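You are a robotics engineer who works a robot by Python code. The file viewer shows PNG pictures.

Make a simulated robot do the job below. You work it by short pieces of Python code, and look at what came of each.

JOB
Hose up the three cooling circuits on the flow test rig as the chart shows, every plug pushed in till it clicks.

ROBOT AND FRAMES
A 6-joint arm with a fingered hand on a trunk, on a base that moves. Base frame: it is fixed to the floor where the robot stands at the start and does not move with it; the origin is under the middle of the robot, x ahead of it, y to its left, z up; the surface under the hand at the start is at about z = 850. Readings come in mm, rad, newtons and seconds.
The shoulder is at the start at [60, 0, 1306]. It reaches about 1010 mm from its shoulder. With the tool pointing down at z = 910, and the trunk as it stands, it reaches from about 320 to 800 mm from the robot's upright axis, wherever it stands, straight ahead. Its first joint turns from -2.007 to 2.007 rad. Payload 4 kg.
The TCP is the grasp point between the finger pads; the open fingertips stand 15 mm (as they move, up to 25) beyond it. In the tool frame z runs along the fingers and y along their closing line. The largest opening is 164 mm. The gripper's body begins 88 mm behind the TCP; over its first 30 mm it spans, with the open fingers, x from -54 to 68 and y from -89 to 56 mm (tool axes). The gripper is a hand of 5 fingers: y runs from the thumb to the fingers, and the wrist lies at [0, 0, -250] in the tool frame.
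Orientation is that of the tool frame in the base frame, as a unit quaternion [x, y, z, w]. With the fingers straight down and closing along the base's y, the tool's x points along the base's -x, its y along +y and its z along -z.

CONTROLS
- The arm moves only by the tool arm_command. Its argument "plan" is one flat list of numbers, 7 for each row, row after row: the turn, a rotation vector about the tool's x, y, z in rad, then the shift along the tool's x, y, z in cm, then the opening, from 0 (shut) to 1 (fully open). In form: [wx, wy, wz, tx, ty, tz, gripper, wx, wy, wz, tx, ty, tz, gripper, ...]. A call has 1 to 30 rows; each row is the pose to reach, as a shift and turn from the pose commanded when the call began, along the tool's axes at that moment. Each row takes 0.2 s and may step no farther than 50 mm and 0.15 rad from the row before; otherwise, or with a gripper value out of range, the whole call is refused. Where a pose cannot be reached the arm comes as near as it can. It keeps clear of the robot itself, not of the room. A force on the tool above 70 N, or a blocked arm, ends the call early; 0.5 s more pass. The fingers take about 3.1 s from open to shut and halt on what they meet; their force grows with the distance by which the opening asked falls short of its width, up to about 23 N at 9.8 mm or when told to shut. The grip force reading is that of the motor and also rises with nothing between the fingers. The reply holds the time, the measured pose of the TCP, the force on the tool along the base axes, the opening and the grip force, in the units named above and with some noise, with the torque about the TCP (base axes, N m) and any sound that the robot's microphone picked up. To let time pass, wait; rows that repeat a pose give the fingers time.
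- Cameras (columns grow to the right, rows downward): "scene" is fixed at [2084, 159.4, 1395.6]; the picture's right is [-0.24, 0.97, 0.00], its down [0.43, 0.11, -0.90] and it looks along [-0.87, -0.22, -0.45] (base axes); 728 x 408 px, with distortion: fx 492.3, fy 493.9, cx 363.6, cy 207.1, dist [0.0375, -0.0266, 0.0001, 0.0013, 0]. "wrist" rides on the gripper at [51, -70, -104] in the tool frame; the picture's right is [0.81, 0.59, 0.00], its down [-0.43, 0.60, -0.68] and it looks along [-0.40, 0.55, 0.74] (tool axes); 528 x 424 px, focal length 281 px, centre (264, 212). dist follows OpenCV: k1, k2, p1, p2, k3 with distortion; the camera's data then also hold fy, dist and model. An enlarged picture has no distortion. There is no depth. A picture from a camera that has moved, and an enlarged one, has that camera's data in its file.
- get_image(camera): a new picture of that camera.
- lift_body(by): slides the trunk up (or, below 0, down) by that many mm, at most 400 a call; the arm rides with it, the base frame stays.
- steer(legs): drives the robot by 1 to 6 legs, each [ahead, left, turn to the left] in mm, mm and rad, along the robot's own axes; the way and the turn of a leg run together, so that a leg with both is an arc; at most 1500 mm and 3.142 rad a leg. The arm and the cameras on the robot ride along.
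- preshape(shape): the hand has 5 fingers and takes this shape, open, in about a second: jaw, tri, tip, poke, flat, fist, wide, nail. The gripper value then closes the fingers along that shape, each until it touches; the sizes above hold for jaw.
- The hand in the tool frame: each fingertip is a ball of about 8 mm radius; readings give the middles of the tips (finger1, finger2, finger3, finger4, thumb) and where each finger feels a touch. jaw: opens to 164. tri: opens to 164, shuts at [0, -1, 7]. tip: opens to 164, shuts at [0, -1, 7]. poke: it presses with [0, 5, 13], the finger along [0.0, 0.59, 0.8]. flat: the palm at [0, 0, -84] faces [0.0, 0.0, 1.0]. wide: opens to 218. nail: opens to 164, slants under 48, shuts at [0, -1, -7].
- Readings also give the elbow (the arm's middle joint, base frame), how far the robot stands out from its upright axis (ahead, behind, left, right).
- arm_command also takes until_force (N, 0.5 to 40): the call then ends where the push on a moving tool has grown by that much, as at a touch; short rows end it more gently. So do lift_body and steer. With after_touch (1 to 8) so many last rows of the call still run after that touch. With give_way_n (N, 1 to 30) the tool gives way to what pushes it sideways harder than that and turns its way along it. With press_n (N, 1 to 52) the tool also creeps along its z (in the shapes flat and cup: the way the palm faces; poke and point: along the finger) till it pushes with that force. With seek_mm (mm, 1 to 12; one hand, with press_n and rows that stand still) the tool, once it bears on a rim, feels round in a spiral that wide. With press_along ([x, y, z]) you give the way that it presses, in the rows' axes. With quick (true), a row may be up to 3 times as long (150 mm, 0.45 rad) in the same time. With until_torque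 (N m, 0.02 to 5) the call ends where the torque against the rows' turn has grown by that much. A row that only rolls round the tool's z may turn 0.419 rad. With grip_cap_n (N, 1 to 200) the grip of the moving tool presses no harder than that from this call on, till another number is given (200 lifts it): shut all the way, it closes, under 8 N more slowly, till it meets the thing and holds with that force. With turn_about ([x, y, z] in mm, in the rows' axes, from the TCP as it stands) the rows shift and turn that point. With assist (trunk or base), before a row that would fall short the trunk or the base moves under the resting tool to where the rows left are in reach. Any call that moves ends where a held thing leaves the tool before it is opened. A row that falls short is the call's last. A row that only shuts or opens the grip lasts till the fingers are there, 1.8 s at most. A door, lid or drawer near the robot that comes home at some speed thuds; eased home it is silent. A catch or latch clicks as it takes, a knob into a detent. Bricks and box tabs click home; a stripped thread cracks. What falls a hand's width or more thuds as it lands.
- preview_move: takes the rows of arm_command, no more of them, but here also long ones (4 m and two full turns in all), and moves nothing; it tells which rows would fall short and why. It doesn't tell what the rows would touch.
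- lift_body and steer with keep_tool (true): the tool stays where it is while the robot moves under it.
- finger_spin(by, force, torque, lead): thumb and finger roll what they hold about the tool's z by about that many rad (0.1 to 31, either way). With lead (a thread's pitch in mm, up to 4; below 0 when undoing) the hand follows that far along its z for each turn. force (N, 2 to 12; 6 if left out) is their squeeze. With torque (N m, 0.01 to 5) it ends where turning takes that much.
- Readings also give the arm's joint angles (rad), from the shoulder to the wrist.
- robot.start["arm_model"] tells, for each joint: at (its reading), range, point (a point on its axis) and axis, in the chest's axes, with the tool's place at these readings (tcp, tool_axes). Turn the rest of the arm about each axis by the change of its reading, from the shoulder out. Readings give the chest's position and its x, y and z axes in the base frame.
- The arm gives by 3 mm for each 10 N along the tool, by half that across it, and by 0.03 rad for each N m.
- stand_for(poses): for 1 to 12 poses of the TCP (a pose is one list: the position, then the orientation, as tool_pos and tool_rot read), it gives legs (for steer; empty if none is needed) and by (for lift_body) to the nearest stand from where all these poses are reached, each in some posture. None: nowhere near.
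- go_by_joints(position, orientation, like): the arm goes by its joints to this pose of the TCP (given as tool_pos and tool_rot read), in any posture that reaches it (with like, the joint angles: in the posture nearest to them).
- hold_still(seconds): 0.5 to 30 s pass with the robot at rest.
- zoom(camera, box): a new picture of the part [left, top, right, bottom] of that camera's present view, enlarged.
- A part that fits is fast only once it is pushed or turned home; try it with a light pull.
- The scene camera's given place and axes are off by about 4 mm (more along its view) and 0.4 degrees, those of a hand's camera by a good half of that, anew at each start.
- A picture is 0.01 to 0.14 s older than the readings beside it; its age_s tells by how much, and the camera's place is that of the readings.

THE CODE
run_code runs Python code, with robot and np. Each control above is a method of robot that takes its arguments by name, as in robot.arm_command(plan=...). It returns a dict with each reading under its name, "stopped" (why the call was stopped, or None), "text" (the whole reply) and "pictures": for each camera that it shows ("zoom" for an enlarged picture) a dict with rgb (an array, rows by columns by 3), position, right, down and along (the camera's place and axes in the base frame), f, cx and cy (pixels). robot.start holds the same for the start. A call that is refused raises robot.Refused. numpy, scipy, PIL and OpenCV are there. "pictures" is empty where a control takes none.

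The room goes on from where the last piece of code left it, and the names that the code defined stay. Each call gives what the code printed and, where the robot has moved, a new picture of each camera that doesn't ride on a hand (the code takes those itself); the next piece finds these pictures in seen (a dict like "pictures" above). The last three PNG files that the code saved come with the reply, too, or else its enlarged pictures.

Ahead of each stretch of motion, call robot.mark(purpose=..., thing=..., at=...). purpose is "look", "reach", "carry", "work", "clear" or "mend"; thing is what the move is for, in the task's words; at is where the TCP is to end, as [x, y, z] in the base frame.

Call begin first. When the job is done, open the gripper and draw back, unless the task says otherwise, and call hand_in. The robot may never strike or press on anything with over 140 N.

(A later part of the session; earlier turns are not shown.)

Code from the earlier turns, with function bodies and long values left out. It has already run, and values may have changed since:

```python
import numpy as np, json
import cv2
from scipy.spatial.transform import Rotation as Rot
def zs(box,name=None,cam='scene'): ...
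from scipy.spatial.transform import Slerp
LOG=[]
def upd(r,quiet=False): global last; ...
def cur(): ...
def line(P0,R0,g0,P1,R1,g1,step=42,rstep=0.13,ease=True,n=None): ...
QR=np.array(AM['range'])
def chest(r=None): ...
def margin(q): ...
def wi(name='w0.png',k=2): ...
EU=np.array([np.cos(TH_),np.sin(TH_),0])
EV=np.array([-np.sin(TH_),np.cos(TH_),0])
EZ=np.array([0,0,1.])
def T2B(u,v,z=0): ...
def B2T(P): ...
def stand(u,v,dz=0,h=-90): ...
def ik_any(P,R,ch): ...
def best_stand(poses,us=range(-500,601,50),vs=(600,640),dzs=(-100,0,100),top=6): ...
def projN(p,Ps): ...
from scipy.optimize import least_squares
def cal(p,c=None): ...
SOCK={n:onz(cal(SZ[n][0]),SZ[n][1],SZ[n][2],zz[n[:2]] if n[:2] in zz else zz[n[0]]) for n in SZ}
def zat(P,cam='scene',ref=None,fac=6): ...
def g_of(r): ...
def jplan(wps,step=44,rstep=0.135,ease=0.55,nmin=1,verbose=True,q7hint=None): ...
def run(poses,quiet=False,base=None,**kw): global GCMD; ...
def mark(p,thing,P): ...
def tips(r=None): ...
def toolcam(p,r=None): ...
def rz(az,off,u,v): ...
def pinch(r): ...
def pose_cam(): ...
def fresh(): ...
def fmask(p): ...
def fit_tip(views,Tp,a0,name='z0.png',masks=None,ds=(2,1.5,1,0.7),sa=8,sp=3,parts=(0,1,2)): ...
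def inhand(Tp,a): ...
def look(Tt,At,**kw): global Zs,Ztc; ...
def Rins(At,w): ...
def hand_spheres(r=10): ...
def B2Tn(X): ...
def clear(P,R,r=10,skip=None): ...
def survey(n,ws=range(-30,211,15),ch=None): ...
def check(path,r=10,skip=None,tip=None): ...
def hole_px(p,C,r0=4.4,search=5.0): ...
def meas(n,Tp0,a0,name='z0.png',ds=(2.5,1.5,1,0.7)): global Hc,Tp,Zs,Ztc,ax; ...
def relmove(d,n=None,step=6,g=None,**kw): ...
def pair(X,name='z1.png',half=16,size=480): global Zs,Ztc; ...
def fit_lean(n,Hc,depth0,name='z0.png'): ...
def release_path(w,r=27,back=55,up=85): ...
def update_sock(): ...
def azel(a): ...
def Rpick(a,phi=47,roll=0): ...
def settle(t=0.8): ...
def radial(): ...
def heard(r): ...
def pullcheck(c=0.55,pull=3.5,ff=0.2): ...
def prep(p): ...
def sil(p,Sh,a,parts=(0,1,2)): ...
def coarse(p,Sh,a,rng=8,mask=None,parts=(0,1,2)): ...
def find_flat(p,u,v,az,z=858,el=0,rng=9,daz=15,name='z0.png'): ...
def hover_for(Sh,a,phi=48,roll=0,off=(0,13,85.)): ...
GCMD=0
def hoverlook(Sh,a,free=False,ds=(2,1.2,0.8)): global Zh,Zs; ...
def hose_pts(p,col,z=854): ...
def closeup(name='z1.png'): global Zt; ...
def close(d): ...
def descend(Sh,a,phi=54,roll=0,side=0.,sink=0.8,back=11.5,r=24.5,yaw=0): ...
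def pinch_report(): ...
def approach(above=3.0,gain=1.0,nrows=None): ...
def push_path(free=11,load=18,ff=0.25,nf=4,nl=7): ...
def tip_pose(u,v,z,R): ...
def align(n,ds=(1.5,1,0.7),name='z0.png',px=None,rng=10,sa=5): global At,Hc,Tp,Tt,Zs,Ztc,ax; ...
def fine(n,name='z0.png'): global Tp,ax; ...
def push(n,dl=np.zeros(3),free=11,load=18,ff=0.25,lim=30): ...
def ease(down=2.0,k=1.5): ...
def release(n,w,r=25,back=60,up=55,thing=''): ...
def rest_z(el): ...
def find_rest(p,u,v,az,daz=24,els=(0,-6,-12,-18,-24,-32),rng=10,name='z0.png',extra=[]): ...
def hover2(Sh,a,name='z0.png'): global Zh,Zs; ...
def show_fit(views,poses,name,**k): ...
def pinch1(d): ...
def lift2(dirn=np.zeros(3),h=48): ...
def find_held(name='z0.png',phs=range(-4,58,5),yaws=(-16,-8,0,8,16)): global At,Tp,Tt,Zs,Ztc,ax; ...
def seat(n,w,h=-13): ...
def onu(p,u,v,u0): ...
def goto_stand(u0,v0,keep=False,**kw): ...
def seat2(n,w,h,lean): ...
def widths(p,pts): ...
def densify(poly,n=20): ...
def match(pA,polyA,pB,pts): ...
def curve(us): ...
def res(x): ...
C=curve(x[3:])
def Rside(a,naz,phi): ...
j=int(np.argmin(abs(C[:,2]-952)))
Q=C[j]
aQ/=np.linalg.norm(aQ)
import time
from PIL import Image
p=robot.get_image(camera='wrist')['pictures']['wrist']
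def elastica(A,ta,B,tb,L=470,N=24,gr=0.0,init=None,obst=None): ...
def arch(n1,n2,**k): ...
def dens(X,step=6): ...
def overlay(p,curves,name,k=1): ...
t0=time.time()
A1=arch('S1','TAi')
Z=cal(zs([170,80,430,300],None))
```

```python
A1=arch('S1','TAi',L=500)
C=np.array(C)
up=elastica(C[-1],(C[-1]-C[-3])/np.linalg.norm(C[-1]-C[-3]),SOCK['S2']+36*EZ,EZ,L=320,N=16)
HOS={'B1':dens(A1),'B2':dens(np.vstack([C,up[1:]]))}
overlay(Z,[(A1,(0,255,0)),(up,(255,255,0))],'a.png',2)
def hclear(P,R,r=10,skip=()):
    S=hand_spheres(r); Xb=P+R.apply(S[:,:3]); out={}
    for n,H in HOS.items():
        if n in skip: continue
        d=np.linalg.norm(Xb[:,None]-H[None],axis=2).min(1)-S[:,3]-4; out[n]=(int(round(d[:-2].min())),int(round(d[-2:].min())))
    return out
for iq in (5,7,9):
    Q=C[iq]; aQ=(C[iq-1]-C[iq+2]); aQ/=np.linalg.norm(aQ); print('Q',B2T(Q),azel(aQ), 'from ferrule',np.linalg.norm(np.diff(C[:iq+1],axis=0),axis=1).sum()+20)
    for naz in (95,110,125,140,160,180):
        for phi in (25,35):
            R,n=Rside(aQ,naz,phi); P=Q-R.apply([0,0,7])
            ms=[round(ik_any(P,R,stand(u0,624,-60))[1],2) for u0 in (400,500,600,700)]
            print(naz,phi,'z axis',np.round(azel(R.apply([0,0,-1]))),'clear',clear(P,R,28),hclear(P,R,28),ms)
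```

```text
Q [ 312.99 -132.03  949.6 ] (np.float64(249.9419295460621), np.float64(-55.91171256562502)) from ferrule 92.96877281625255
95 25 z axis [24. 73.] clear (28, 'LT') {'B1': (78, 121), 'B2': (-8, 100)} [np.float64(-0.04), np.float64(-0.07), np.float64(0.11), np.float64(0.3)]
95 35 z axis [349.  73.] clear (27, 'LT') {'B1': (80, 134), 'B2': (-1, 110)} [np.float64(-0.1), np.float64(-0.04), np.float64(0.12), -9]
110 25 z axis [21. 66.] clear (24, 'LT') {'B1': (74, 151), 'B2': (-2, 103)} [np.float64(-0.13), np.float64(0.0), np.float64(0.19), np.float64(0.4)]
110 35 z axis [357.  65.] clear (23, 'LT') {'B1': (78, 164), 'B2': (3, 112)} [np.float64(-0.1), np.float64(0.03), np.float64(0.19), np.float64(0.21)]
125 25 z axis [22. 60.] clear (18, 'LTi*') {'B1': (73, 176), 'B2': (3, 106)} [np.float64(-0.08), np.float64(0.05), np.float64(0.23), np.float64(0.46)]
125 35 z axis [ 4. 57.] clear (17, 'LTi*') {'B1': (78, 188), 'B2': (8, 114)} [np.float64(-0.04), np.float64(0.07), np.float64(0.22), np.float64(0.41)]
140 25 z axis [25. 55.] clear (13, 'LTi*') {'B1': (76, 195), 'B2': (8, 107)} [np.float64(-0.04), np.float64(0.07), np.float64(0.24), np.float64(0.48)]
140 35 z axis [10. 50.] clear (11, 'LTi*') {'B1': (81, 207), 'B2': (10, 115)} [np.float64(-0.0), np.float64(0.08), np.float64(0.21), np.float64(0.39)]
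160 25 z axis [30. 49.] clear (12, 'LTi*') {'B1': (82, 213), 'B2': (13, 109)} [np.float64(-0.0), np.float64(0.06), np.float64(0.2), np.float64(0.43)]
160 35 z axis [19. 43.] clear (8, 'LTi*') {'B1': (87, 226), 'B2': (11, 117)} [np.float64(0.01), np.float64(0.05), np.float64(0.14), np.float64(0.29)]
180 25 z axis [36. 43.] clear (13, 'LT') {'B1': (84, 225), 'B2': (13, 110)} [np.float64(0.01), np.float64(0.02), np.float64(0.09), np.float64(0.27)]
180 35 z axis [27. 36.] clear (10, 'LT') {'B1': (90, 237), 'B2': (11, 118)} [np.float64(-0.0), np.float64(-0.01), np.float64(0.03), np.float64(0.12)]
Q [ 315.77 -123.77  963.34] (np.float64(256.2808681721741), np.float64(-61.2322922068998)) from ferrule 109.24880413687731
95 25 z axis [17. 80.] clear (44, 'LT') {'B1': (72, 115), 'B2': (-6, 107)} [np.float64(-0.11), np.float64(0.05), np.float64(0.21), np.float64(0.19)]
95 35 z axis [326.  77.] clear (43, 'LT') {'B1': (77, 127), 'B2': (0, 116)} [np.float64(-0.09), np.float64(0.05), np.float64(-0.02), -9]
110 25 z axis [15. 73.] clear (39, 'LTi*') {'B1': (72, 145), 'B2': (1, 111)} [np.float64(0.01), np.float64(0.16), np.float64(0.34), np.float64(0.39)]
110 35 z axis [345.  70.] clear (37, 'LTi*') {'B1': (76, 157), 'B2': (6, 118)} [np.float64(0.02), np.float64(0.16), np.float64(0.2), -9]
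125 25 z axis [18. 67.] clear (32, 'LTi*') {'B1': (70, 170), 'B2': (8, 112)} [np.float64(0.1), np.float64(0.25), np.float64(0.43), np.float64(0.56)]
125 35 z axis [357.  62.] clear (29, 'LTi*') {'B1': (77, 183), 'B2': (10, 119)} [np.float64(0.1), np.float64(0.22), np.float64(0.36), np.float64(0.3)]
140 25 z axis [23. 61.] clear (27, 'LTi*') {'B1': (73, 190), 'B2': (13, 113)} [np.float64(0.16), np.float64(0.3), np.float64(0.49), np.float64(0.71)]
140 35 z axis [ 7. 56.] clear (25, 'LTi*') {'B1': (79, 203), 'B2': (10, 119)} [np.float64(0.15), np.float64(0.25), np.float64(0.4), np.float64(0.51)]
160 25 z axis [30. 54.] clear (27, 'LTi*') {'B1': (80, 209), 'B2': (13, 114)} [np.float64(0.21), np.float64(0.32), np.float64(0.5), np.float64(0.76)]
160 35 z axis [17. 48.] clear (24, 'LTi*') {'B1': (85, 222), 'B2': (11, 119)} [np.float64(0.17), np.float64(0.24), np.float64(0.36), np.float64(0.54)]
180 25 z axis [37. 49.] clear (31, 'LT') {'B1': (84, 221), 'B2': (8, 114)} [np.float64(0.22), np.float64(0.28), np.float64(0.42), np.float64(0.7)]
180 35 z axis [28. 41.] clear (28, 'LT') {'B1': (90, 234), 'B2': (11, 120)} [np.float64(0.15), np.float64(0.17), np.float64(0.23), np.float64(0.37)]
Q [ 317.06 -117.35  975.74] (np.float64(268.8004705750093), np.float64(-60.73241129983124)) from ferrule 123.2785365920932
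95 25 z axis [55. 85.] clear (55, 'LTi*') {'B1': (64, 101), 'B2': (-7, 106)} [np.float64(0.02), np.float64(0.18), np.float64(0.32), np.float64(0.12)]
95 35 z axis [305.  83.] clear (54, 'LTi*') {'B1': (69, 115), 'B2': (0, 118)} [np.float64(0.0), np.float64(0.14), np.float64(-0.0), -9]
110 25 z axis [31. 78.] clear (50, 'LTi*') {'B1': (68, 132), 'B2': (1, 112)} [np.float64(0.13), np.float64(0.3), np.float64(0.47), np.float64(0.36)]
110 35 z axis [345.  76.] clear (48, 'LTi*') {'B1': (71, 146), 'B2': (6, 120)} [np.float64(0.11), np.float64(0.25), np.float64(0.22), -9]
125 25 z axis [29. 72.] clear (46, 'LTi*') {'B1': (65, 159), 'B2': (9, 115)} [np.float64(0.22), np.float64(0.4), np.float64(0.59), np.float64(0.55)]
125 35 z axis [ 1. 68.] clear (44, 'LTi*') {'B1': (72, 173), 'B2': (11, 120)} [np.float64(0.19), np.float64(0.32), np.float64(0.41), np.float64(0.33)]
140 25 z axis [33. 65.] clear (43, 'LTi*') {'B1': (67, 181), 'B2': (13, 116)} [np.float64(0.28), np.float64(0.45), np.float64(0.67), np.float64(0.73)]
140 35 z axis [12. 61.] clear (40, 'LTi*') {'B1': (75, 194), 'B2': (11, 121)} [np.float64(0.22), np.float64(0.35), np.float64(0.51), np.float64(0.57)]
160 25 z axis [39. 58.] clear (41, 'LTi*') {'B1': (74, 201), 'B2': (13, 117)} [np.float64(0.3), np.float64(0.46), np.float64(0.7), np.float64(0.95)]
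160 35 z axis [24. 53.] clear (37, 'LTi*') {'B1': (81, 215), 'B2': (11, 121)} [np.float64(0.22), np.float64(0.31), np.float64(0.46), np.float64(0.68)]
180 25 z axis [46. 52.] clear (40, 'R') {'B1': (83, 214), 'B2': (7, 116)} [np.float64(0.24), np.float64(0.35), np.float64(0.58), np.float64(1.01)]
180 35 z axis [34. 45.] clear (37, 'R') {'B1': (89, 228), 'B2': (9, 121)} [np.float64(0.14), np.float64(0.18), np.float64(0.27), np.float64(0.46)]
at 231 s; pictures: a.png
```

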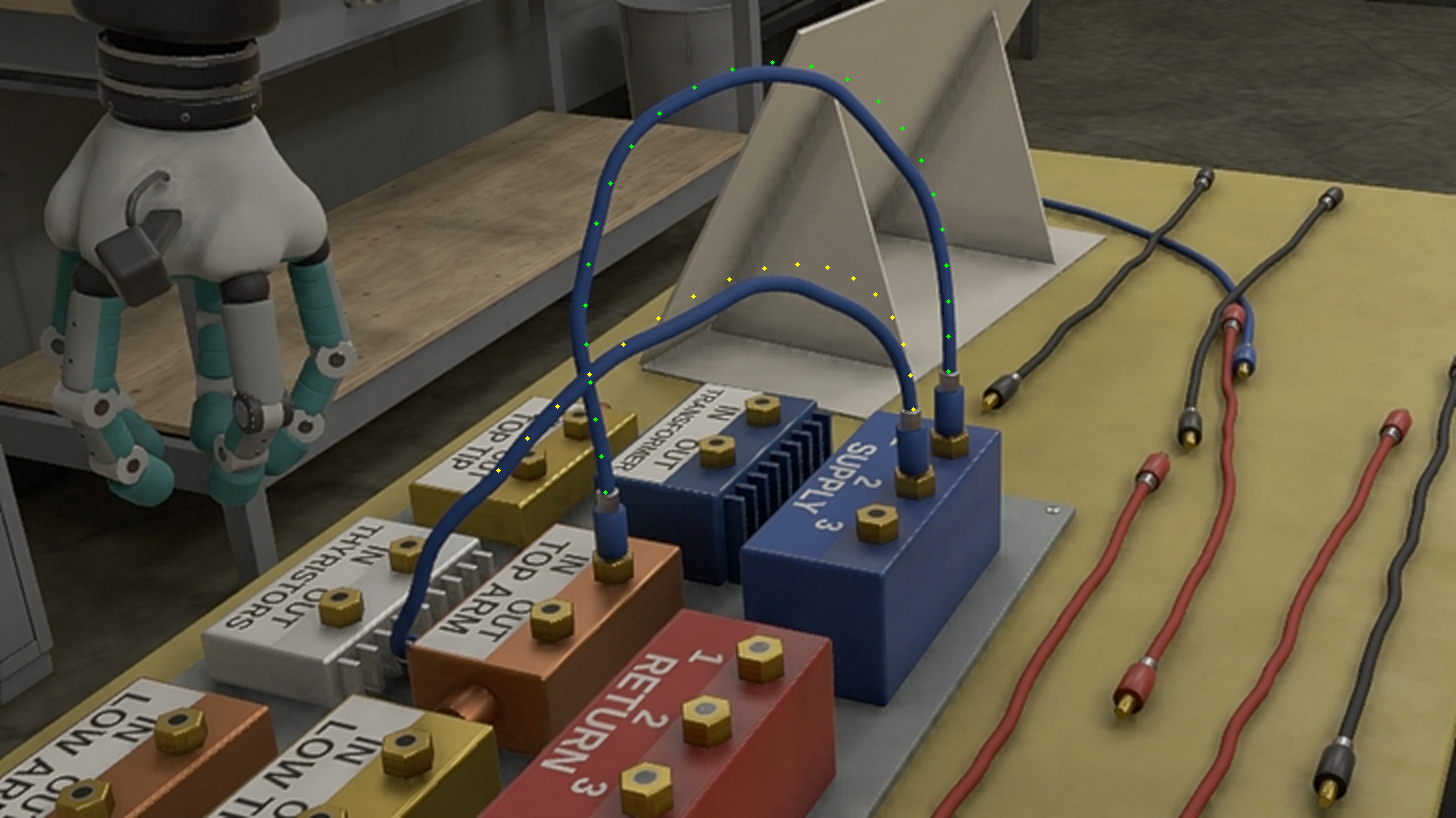

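```python
iq=5; Q=C[iq]; aQ=(C[iq-1]-C[iq+2]); aQ/=np.linalg.norm(aQ)
Rg,nq=Rside(aQ,135,30); Pg=Q-Rg.apply([0,0,7])
for off in ([0,-25,-55],[0,-35,-45],[0,-40,-60],[0,-20,-75]):
    Ph=Pg+Rg.apply(off); print(off,B2T(Ph),clear(Ph,Rg,32),hclear(Ph,Rg,32),[round(ik_any(Ph,Rg,stand(u0,624,dz))[1],2) for u0,dz in ((363,-20),(500,-40),(600,-60),(600,-20))])
print([(u0,dz,round(ik_any(Pg,Rg,stand(u0,624,dz))[1],2)) for u0 in (500,550,600,650) for dz in (-100,-60,-20)])
# THi poses with the long overhang and with the normal one
for w in (20,30,45,60):
  for ph in (20,35):
    at=np.array([0,-np.sin(np.radians(ph)),np.cos(np.radians(ph))]); R=Rins(at,w)
    print(w,ph,[[round(ik_any(SOCK['THi']+h*EZ-R.apply([0,0,7]),R,stand(u0,624,-60))[1],2) for h in (165,34)] for u0 in (363,450,520,600)])
```

```text
[0, -25, -55] [ 361.69 -141.92  994.32] (49, 'LTi*') {'B1': (120, 244), 'B2': (20, 166)} [np.float64(-0.06), np.float64(0.07), np.float64(0.22), np.float64(0.17)]
[0, -35, -45] [ 361.9  -151.3   983.74] (45, 'LT') {'B1': (122, 247), 'B2': (22, 166)} [np.float64(-0.05), np.float64(0.08), np.float64(0.23), np.float64(0.19)]
[0, -40, -60] [ 373.08 -152.87  994.82] (55, 'LTo*') {'B1': (134, 259), 'B2': (34, 179)} [np.float64(-0.04), np.float64(0.08), np.float64(0.23), np.float64(0.19)]
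[0, -20, -75] [ 369.89 -134.88 1011.88] (64, 'LTi*') {'B1': (127, 251), 'B2': (30, 177)} [np.float64(-0.07), np.float64(0.06), np.float64(0.21), np.float64(0.16)]
[(500, -100, np.float64(0.12)), (500, -60, np.float64(0.07)), (500, -20, np.float64(0.03)), (550, -100, np.float64(0.19)), (550, -60, np.float64(0.14)), (550, -20, np.float64(0.09)), (600, -100, np.float64(0.27)), (600, -60, np.float64(0.22)), (600, -20, np.float64(0.18)), (650, -100, np.float64(0.36)), (650, -60, np.float64(0.32)), (650, -20, np.float64(0.27))]
20 20 [[-9, -9], [-9, -9], [-9, -9], [-9, -9]]
20 35 [[np.float64(0.28), np.float64(0.38)], [np.float64(0.3), np.float64(0.32)], [-9, -9], [-9, -9]]
30 20 [[np.float64(0.16), np.float64(0.31)], [-9, -9], [-9, -9], [-9, -9]]
30 35 [[np.float64(0.47), np.float64(0.59)], [np.float64(0.5), np.float64(0.62)], [np.float64(0.48), np.float64(0.46)], [-9, -9]]
45 20 [[np.float64(0.35), np.float64(0.51)], [np.float64(0.24), np.float64(0.29)], [-9, -9], [-9, -9]]
45 35 [[np.float64(0.7), np.float64(0.83)], [np.float64(0.73), np.float64(0.86)], [np.float64(0.71), np.float64(0.74)], [np.float64(0.47), np.float64(0.31)]]
60 20 [[np.float64(0.45), np.float64(0.62)], [np.float64(0.36), np.float64(0.49)], [-9, -9], [-9, -9]]
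60 35 [[np.float64(0.89), np.float64(1.04)], [np.float64(0.88), np.float64(1.0)], [np.float64(0.84), np.float64(0.84)], [np.float64(0.59), np.float64(0.5)]]
at 231 s; pictures: none, as the robot has not moved
```

```python
Ph=Pg+Rg.apply([0,-30,-55])
ps=[(Pg,Rg),(Ph,Rg)]
for w,ph in ((45,20),(45,35),(30,30)):
    at=np.array([0,-np.sin(np.radians(ph)),np.cos(np.radians(ph))]); R=Rins(at,w)
    ps+=[(SOCK['THi']+h*EZ-R.apply([0,0,7]),R) for h in (165,34)]
for dz in (-100,-140,-180,-220):
    for u0 in (363,420,480,540):
        print(dz,u0,[float(round(ik_any(P,R,stand(u0,624,dz))[1],2)) for P,R in ps])
q,m=ik_any(Pg,Rg,stand(480,624,-160)); print(q,margin(q),QR)
```

```text
-100 363 [-0.02, 0.02, 0.28, 0.48, 0.65, 0.8, 0.34, 0.5]
-100 420 [0.03, 0.06, 0.22, 0.43, 0.67, 0.83, 0.34, 0.51]
-100 480 [0.09, 0.12, -9.0, -9.0, 0.67, 0.83, 0.31, 0.48]
-100 540 [0.17, 0.19, -9.0, -9.0, 0.63, 0.72, -9.0, -9.0]
-140 363 [0.03, 0.06, 0.18, 0.43, 0.59, 0.76, 0.27, 0.46]
-140 420 [0.08, 0.11, -9.0, 0.39, 0.6, 0.79, 0.27, 0.47]
-140 480 [0.15, 0.17, -9.0, -9.0, 0.6, 0.79, 0.21, 0.45]
-140 540 [0.23, 0.24, -9.0, -9.0, 0.56, 0.74, -9.0, -9.0]
-180 363 [0.07, 0.11, 0.04, 0.37, 0.52, 0.72, 0.18, 0.42]
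-180 420 [0.13, 0.15, -9.0, 0.32, 0.53, 0.74, 0.17, 0.42]
-180 480 [0.2, 0.22, -9.0, -9.0, 0.52, 0.74, -9.0, 0.4]
-180 540 [0.28, 0.29, -9.0, -9.0, 0.48, 0.71, -9.0, -9.0]
-220 363 [0.12, 0.15, -9.0, 0.3, 0.44, 0.66, 0.06, 0.36]
-220 420 [0.18, 0.2, -9.0, 0.24, 0.45, 0.68, -9.0, 0.36]
-220 480 [0.25, 0.27, -9.0, -9.0, 0.44, 0.68, -9.0, 0.33]
-220 540 [0.33, 0.32, -9.0, -9.0, 0.37, 0.65, -9.0, -9.0]
[ 0.04  0.87  0.    1.26 -0.74  0.94  2.83] [1.92 1.19 1.23 2.12 0.47 0.17] [[-1.95  1.95]
 [-0.31  2.71]
 [ 0.    0.  ]
 [ 0.03  2.57]
 [-2.86  2.86]
 [-1.41  1.41]
 [-3.    3.  ]]
at 231 s; pictures: none, as the robot has not moved
```

```python
c0,A0=chest()
for dz in (0,-80,-120,-160): print(dz,round(ik_any(*cur(),(c0+dz*EZ,A0))[1],2))
for iq in (5,6):
  Q=C[iq]; aQ=(C[iq-1]-C[iq+2]); aQ/=np.linalg.norm(aQ)
  for naz in (135,150,165):
    for phi in (22,30):
        R,n=Rside(aQ,naz,phi); P=Q-R.apply([0,0,7])
        print(iq,naz,phi,np.round(azel(R.apply([0,0,-1]))),clear(P,R,28),hclear(P,R,28),[float(round(ik_any(P,R,(c0+dz*EZ,A0))[1],2)) for dz in (-80,-120,-160)])
```

```text
0 0.29
-80 0.16
-120 0.07
-160 -0.03
5 135 22 [29. 57.] (14, 'LTi*') {'B1': (72, 185), 'B2': (5, 104)} [-0.04, 0.01, 0.07]
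5 135 30 [16. 55.] (13, 'LTi*') {'B1': (77, 196), 'B2': (9, 111)} [-0.02, 0.03, 0.07]
5 150 22 [32. 53.] (12, 'LTi*') {'B1': (76, 201), 'B2': (10, 106)} [0.02, 0.08, 0.15]
5 150 30 [21. 49.] (10, 'LTi*') {'B1': (81, 212), 'B2': (12, 112)} [0.03, 0.08, 0.13]
5 165 22 [35. 49.] (14, 'LTi*') {'B1': (82, 212), 'B2': (13, 107)} [0.06, 0.14, 0.22]
5 165 30 [26. 44.] (11, 'LTi*') {'B1': (86, 223), 'B2': (12, 113)} [0.05, 0.11, 0.18]
6 135 22 [28. 61.] (21, 'LTi*') {'B1': (71, 183), 'B2': (8, 108)} [0.06, 0.11, 0.16]
6 135 30 [13. 58.] (19, 'LTi*') {'B1': (76, 193), 'B2': (11, 114)} [0.07, 0.11, 0.15]
6 150 22 [31. 56.] (19, 'LTi*') {'B1': (75, 199), 'B2': (13, 109)} [0.13, 0.19, 0.26]
6 150 30 [19. 52.] (17, 'LTi*') {'B1': (80, 210), 'B2': (12, 115)} [0.12, 0.17, 0.22]
6 165 22 [35. 52.] (22, 'LTi*') {'B1': (81, 211), 'B2': (13, 110)} [0.18, 0.26, 0.33]
6 165 30 [25. 47.] (19, 'LTi*') {'B1': (85, 222), 'B2': (12, 115)} [0.15, 0.21, 0.27]
at 231 s; pictures: none, as the robot has not moved
```

```python
iq=6; Q=C[iq]; aQ=(C[iq-1]-C[iq+2]); aQ/=np.linalg.norm(aQ)
Rg,nq=Rside(aQ,150,30); Pg=Q-Rg.apply([0,0,7]); Ph=Pg+Rg.apply([0,-28,-55])
mark('mend','blue hose to THYRISTORS IN',Ph)
upd(robot.lift_body(by=-80,keep_tool=True))
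path=jplan([(Ph,Rg,g_of(32))]); check(path)
print([hclear(P,R,32) for P,R,g in path[::3]])
```

```text
t 233.3 stop None pos [1467.9, -338.7, 1043.3] F [0.6, -0.3, 0.1] T [0.03, -0.02, -0.01] w 36.7 gf 0.1 q [0.005, 1.068, 0.0, 0.724, 0.079, 1.243, 0.37]
rows 17 joint margins [1.7  1.25 0.68 2.09 0.17 0.14] q end [-0.25  0.93  0.    1.23 -0.78  1.05  2.86]
min clearance (46, 'LTi*') at row 17 of 17
[{'B1': (114, 226), 'B2': (59, 169)}, {'B1': (123, 243), 'B2': (37, 174)}, {'B1': (108, 255), 'B2': (30, 175)}, {'B1': (114, 260), 'B2': (17, 172)}, {'B1': (127, 262), 'B2': (12, 170)}, {'B1': (128, 262), 'B2': (25, 171)}]
at 233 s; pictures: scene
```

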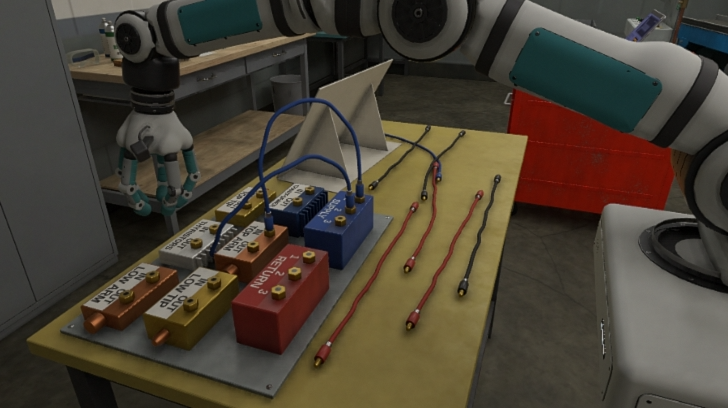

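```python
r=run(path); print(heard(r)); settle(); fresh()
Wr=cal(wi(None)); Zs=zat(Q,fac=4)
overlay(Wr,[(C,(255,255,0)),(Q[None],(255,0,0))],'a.png',2); overlay(Zs,[(C,(255,255,0)),(Q[None],(255,0,0))],'b.png',1)
print(B2T(cur()[0]),B2T(Ph),np.degrees((cur()[1].inv()*Rg).as_rotvec()))
```

```text
t 237.6 stop None pos [1483.2, -280.2, 995.6] F [0.0, 0.0, -0.9] T [0.02, -0.01, 0.0] w 47.5 gf 0.0 q [-0.253, 0.935, 0.0, 1.22, -0.773, 1.059, 2.859]
[]
[ 370.31 -133.65  994.64] [ 369.79 -132.67  996.04] [0.15 0.12 0.22]
at 238 s; pictures: scene, a.png, b.png
```

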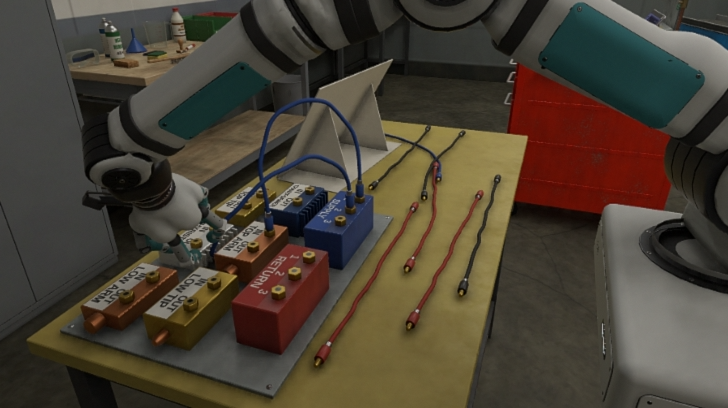

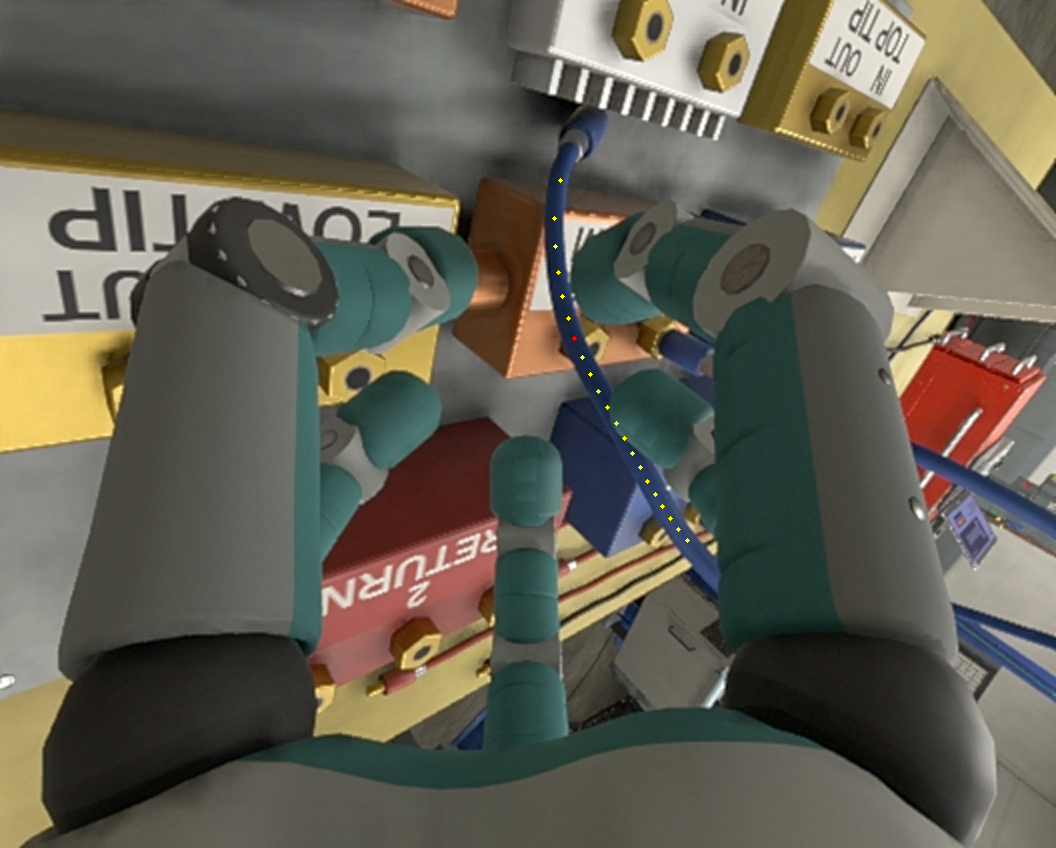

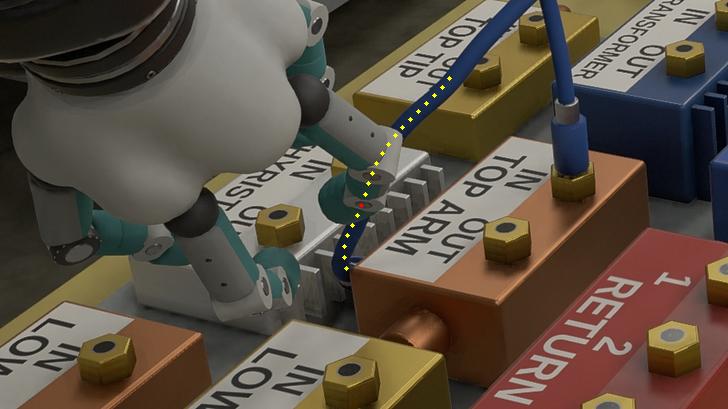

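```python
P0,R0=cur()
path=line(P0,R0,GCMD,Pg,Rg,g_of(29),step=14)
print([(clear(P,R,8+82*g),hclear(P,R,8+82*g)['B2'][0]) for P,R,g in path])
mark('mend','blue hose',Pg)
r=run(path); print(heard(r),r.get('touch')); settle(0.5); fresh()
Wr=cal(wi(None)); Zs=zat(Q,fac=4)
TC=cur()[0]+cur()[1].apply([0,0,7])
overlay(Wr,[(C,(255,255,0)),(TC[None],(255,0,0))],'a.png',2); overlay(Zs,[(C,(255,255,0)),(TC[None],(255,0,0))],'b.png',1)
```

```text
[((41, 'LTi*'), 20), ((36, 'LTi*'), 11), ((29, 'LTi*'), 5), ((23, 'LTi*'), 4), ((18, 'LTi*'), 9), ((16, 'LTi*'), 13)]
t 239.2 stop None pos [1432.1, -266.6, 961.0] F [0.1, 0.2, 0.1] T [0.0, -0.01, 0.03] w 42.1 gf 0.1 q [-0.176, 0.939, 0.0, 1.314, -0.838, 0.942, 2.896]
[] None
at 239 s; pictures: scene, a.png, b.png
```

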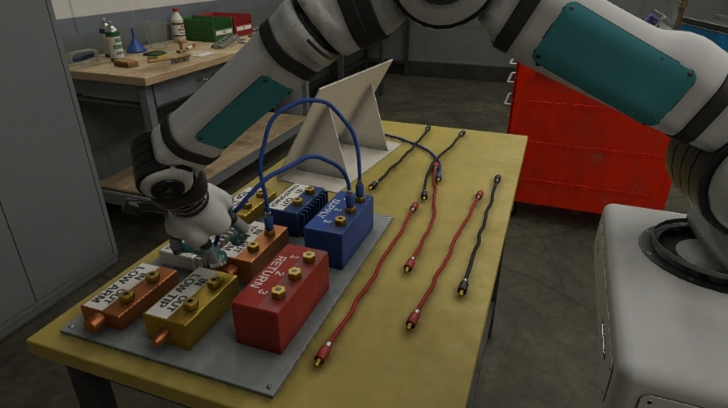

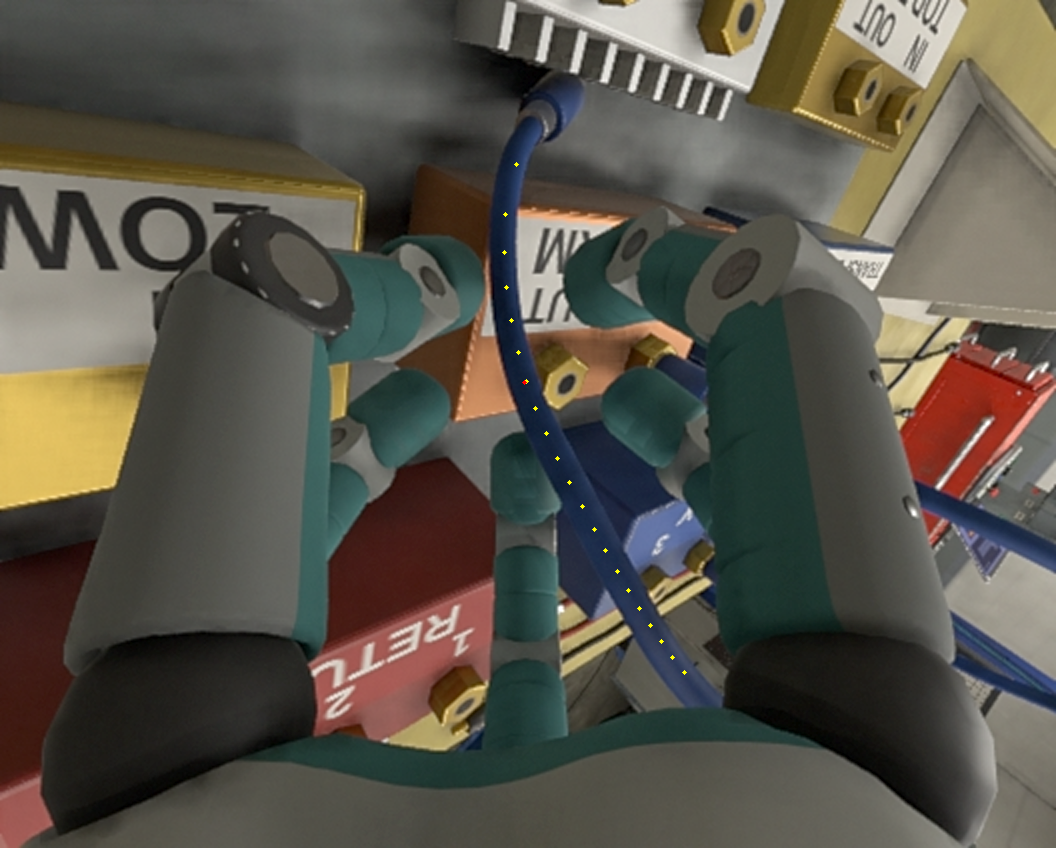

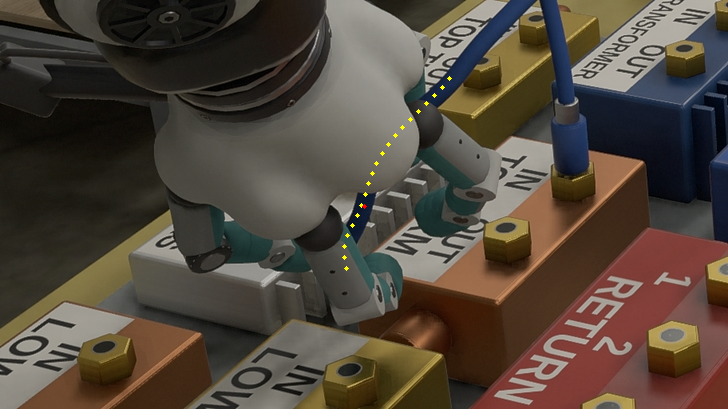

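```python
P0,R0=cur()
r=run([(P0,R0,g_of(9))]*2,grip_cap_n=6); print(r['fingertips'],r.get('touch')); fresh()
Wr=cal(wi('a.png')); Zs=zat(Q,fac=4); Image.fromarray(Zs['rgb']).save('b.png')
```

```text
t 241.5 stop None pos [1432.5, -266.6, 961.5] F [0.7, 0.2, 0.2] T [-0.02, -0.04, 0.0] w 0.4 gf 5.6 q [-0.178, 0.939, 0.0, 1.314, -0.838, 0.942, 2.896]
[[9.6, -2.6, 11.7], [7.9, 10.5, 12.9], [-8.6, 10.1, 10.0], [-10.0, -3.2, 10.7], [-0.3, -7.7, 10.3]] None
at 242 s; pictures: scene, a.png, b.png
```

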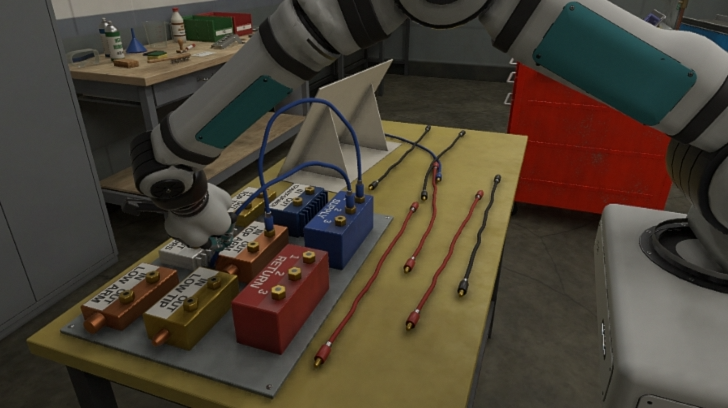

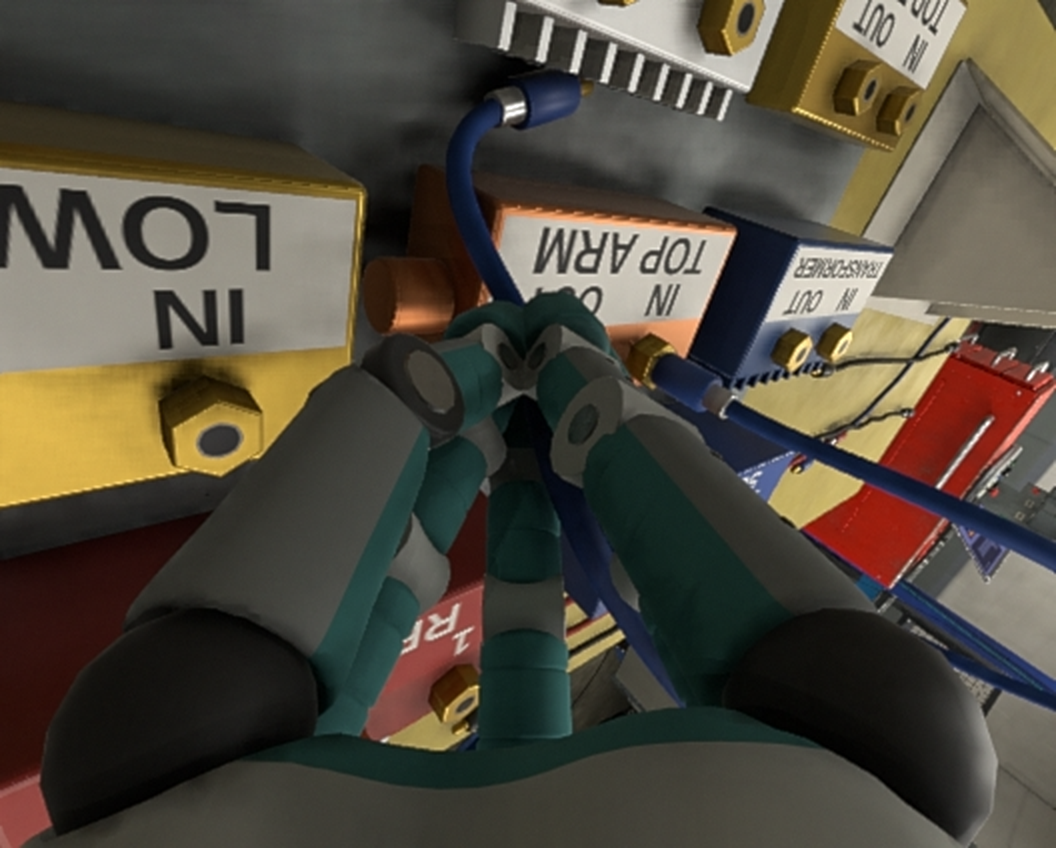

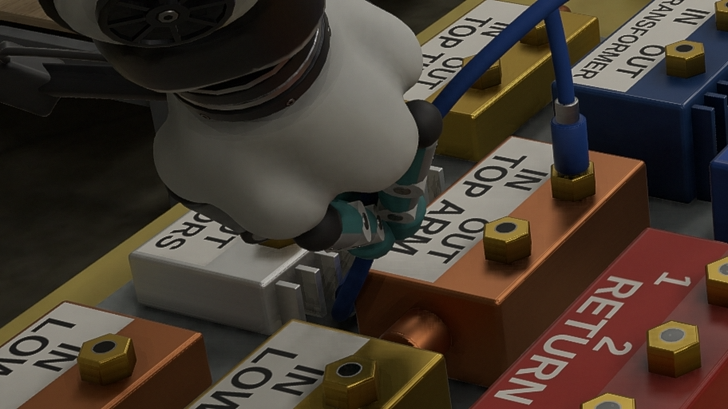

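```python
at0=np.array([0,-np.sin(np.radians(32)),np.cos(np.radians(32))])
Ri=Rins(at0,28); P0,R0=cur(); sl=Slerp([0,1],Rot.concatenate([R0,Ri]))
ring=lambda u,v,z,R:(T2B(u,v,z)-R.apply([0,0,10]),R,GCMD)
wps=[ring(308,-137,995,sl(0.08)),ring(290,-160,1050,sl(0.35)),ring(262,-190,1085,sl(0.8)),ring(245,-205,1090,Ri)]
path=jplan(wps,step=22); check(path); print([hclear(P,R,10,skip=('B2',))['B1'] for P,R,g in path[::3]])
mark('mend','blue hose to THYRISTORS IN',wps[-1][0])
r=run(path); print(heard(r),r['fingertips']); settle(1.0); fresh()
Wr=cal(wi('a.png')); Zs=zat(T2B(230,-150,1020),fac=2.6); Image.fromarray(Zs['rgb']).resize((1456,816)).save('b.png')
```

```text
rows 13 joint margins [1.78 1.17 0.89 2.03 0.34 0.13] q end [-0.03  0.93  0.    0.92 -0.56  1.07  1.31]
min clearance (31, 'LTi*') at row 1 of 13
[(88, 210), (87, 217), (75, 221), (79, 214), (74, 200)]
t 244.9 stop None pos [1353.6, -335.0, 1098.8] F [-1.9, 3.9, -2.9] T [-0.23, -0.13, -0.06] w 0.4 gf 6.7 q [-0.024, 0.923, 0.0, 0.937, -0.562, 1.068, 1.309]
[] [[10.0, -2.7, 12.0], [8.7, 8.1, 12.3], [-7.1, 5.9, 12.4], [-6.5, -3.0, 10.2], [-0.2, -6.9, 9.0]]
at 246 s; pictures: scene, a.png, b.png
```

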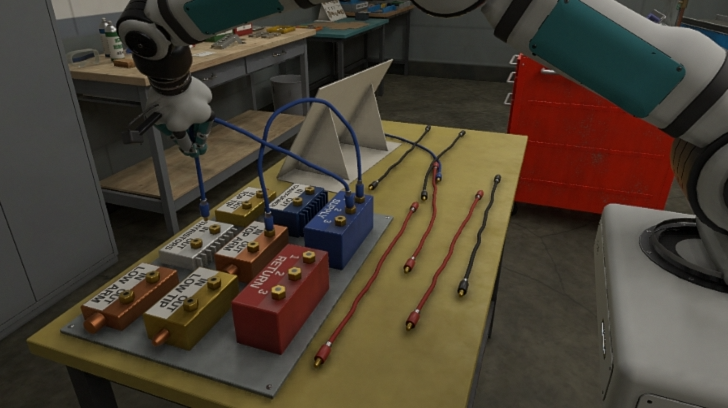

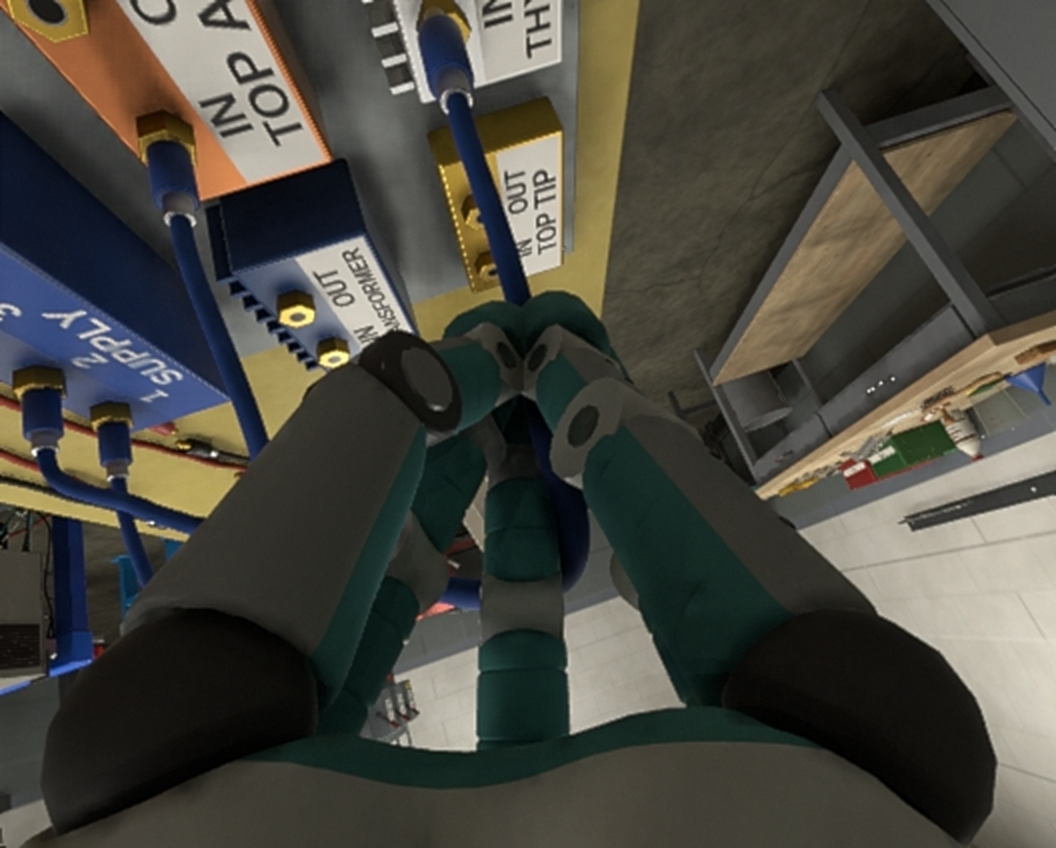

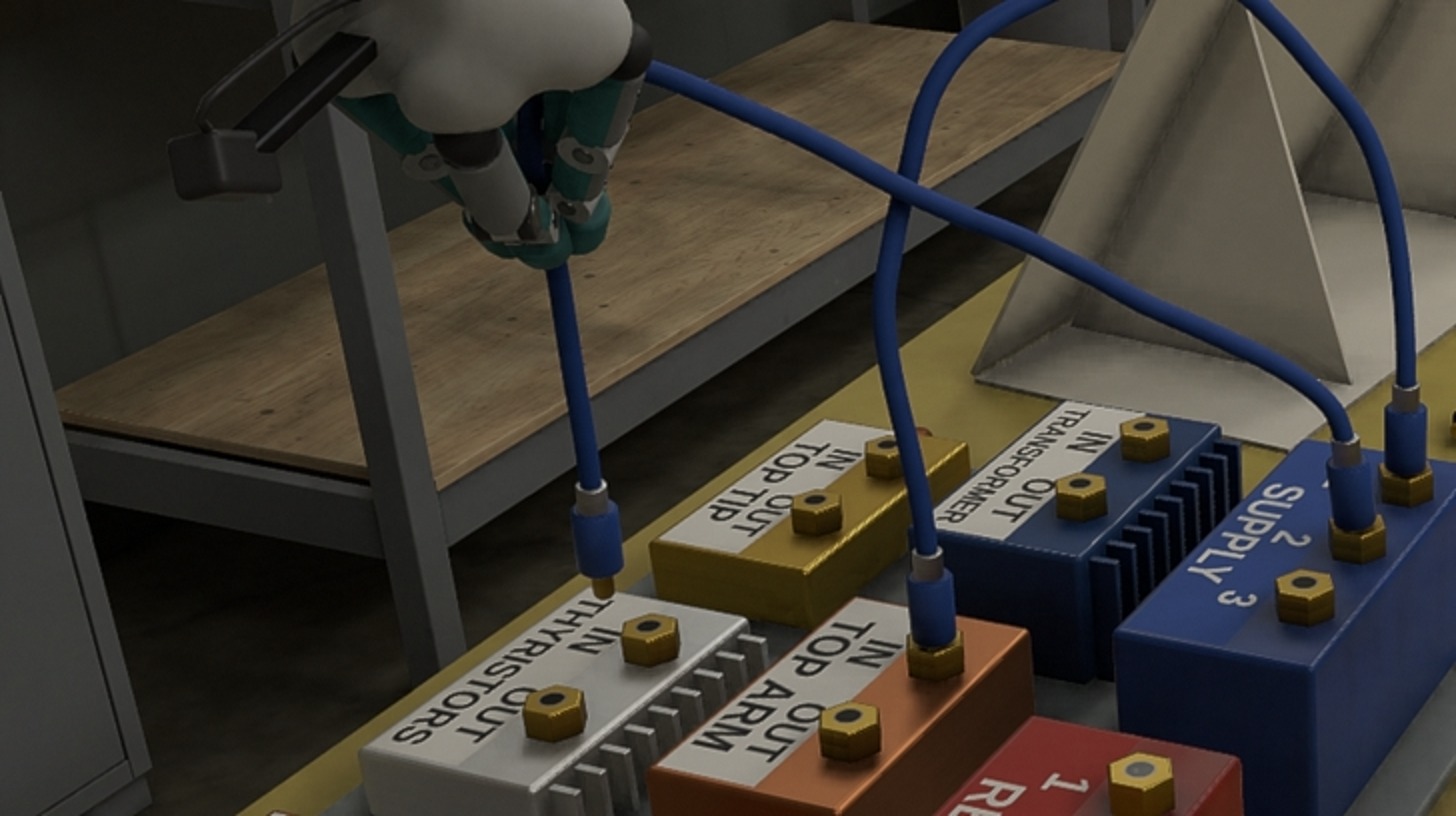

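```python
P0,R0=cur()
path=[(P0,R0,g_of(11)),(P0+2*EU,R0,g_of(12.6)),(P0+6*EU,R0,g_of(14.2))]+[(P0+EU*d+EV*d*0.1,R0,g_of(14.2)) for d in (12,20,30,40)]
mark('mend','blue hose, slide to the plug',path[-1][0])
r=run(path); print(heard(r),r['fingertips']); settle(0.6); fresh()
Wr=cal(wi('a.png')); Zs=zat(T2B(230,-150,1020),fac=2.6); Image.fromarray(Zs['rgb']).resize((1456,816)).save('b.png')
```

```text
t 248.5 stop None pos [1396.4, -334.1, 1097.8] F [-1.8, 1.9, -1.7] T [-0.11, -0.14, -0.08] w 12.0 gf 0.1 q [-0.084, 0.909, 0.0, 0.965, -0.574, 1.086, 1.375]
[] [[14.1, -3.4, 7.3], [8.5, 11.9, 7.2], [-9.6, 10.4, 6.6], [-14.5, -5.2, 5.1], [0.6, -14.7, 7.2]]
at 250 s; pictures: scene, a.png, b.png
```

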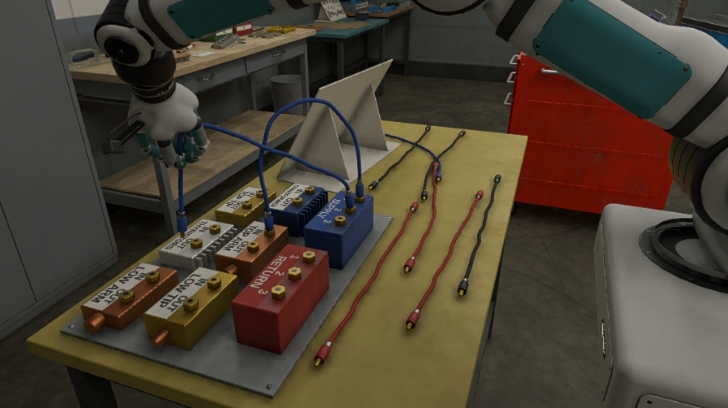

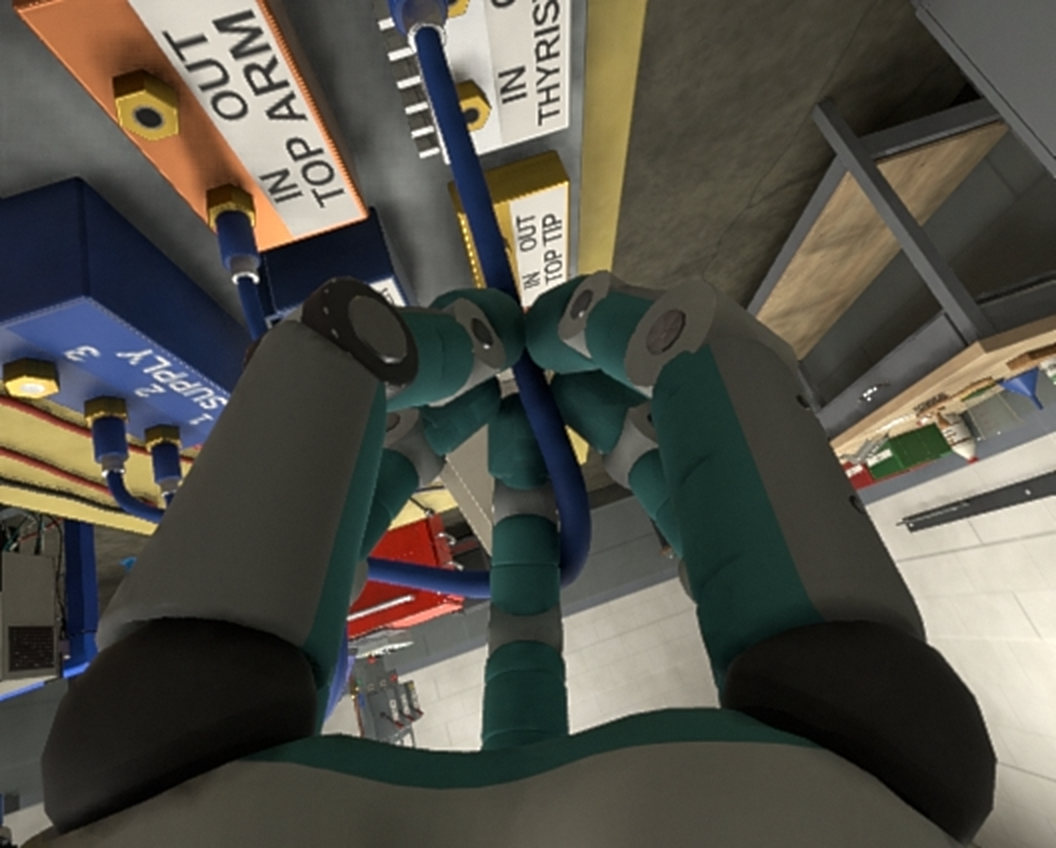

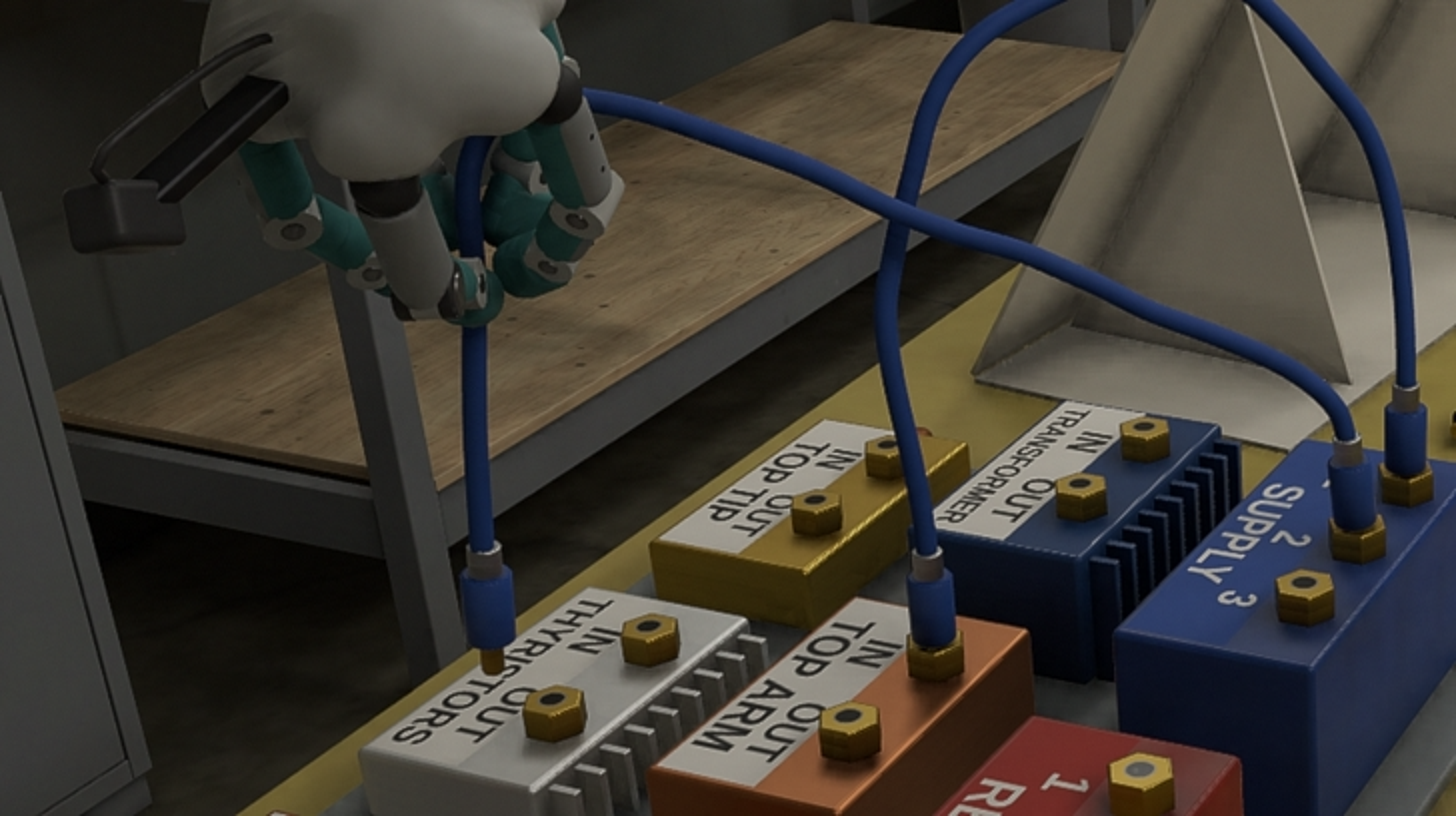

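```python
Wr=cal(wi(None)); Zs=zat(T2B(290,-205,965),fac=6); Image.fromarray(Zs['rgb']).save('a.png')
Ztc=cal(zs([150,0,290,112],'b.png','wrist'))
print(Ztc['rgb'].shape,Zs['rgb'].shape)
```

```text
(424, 528, 3) (409, 728, 3)
at 252 s; pictures: a.png, b.png
```

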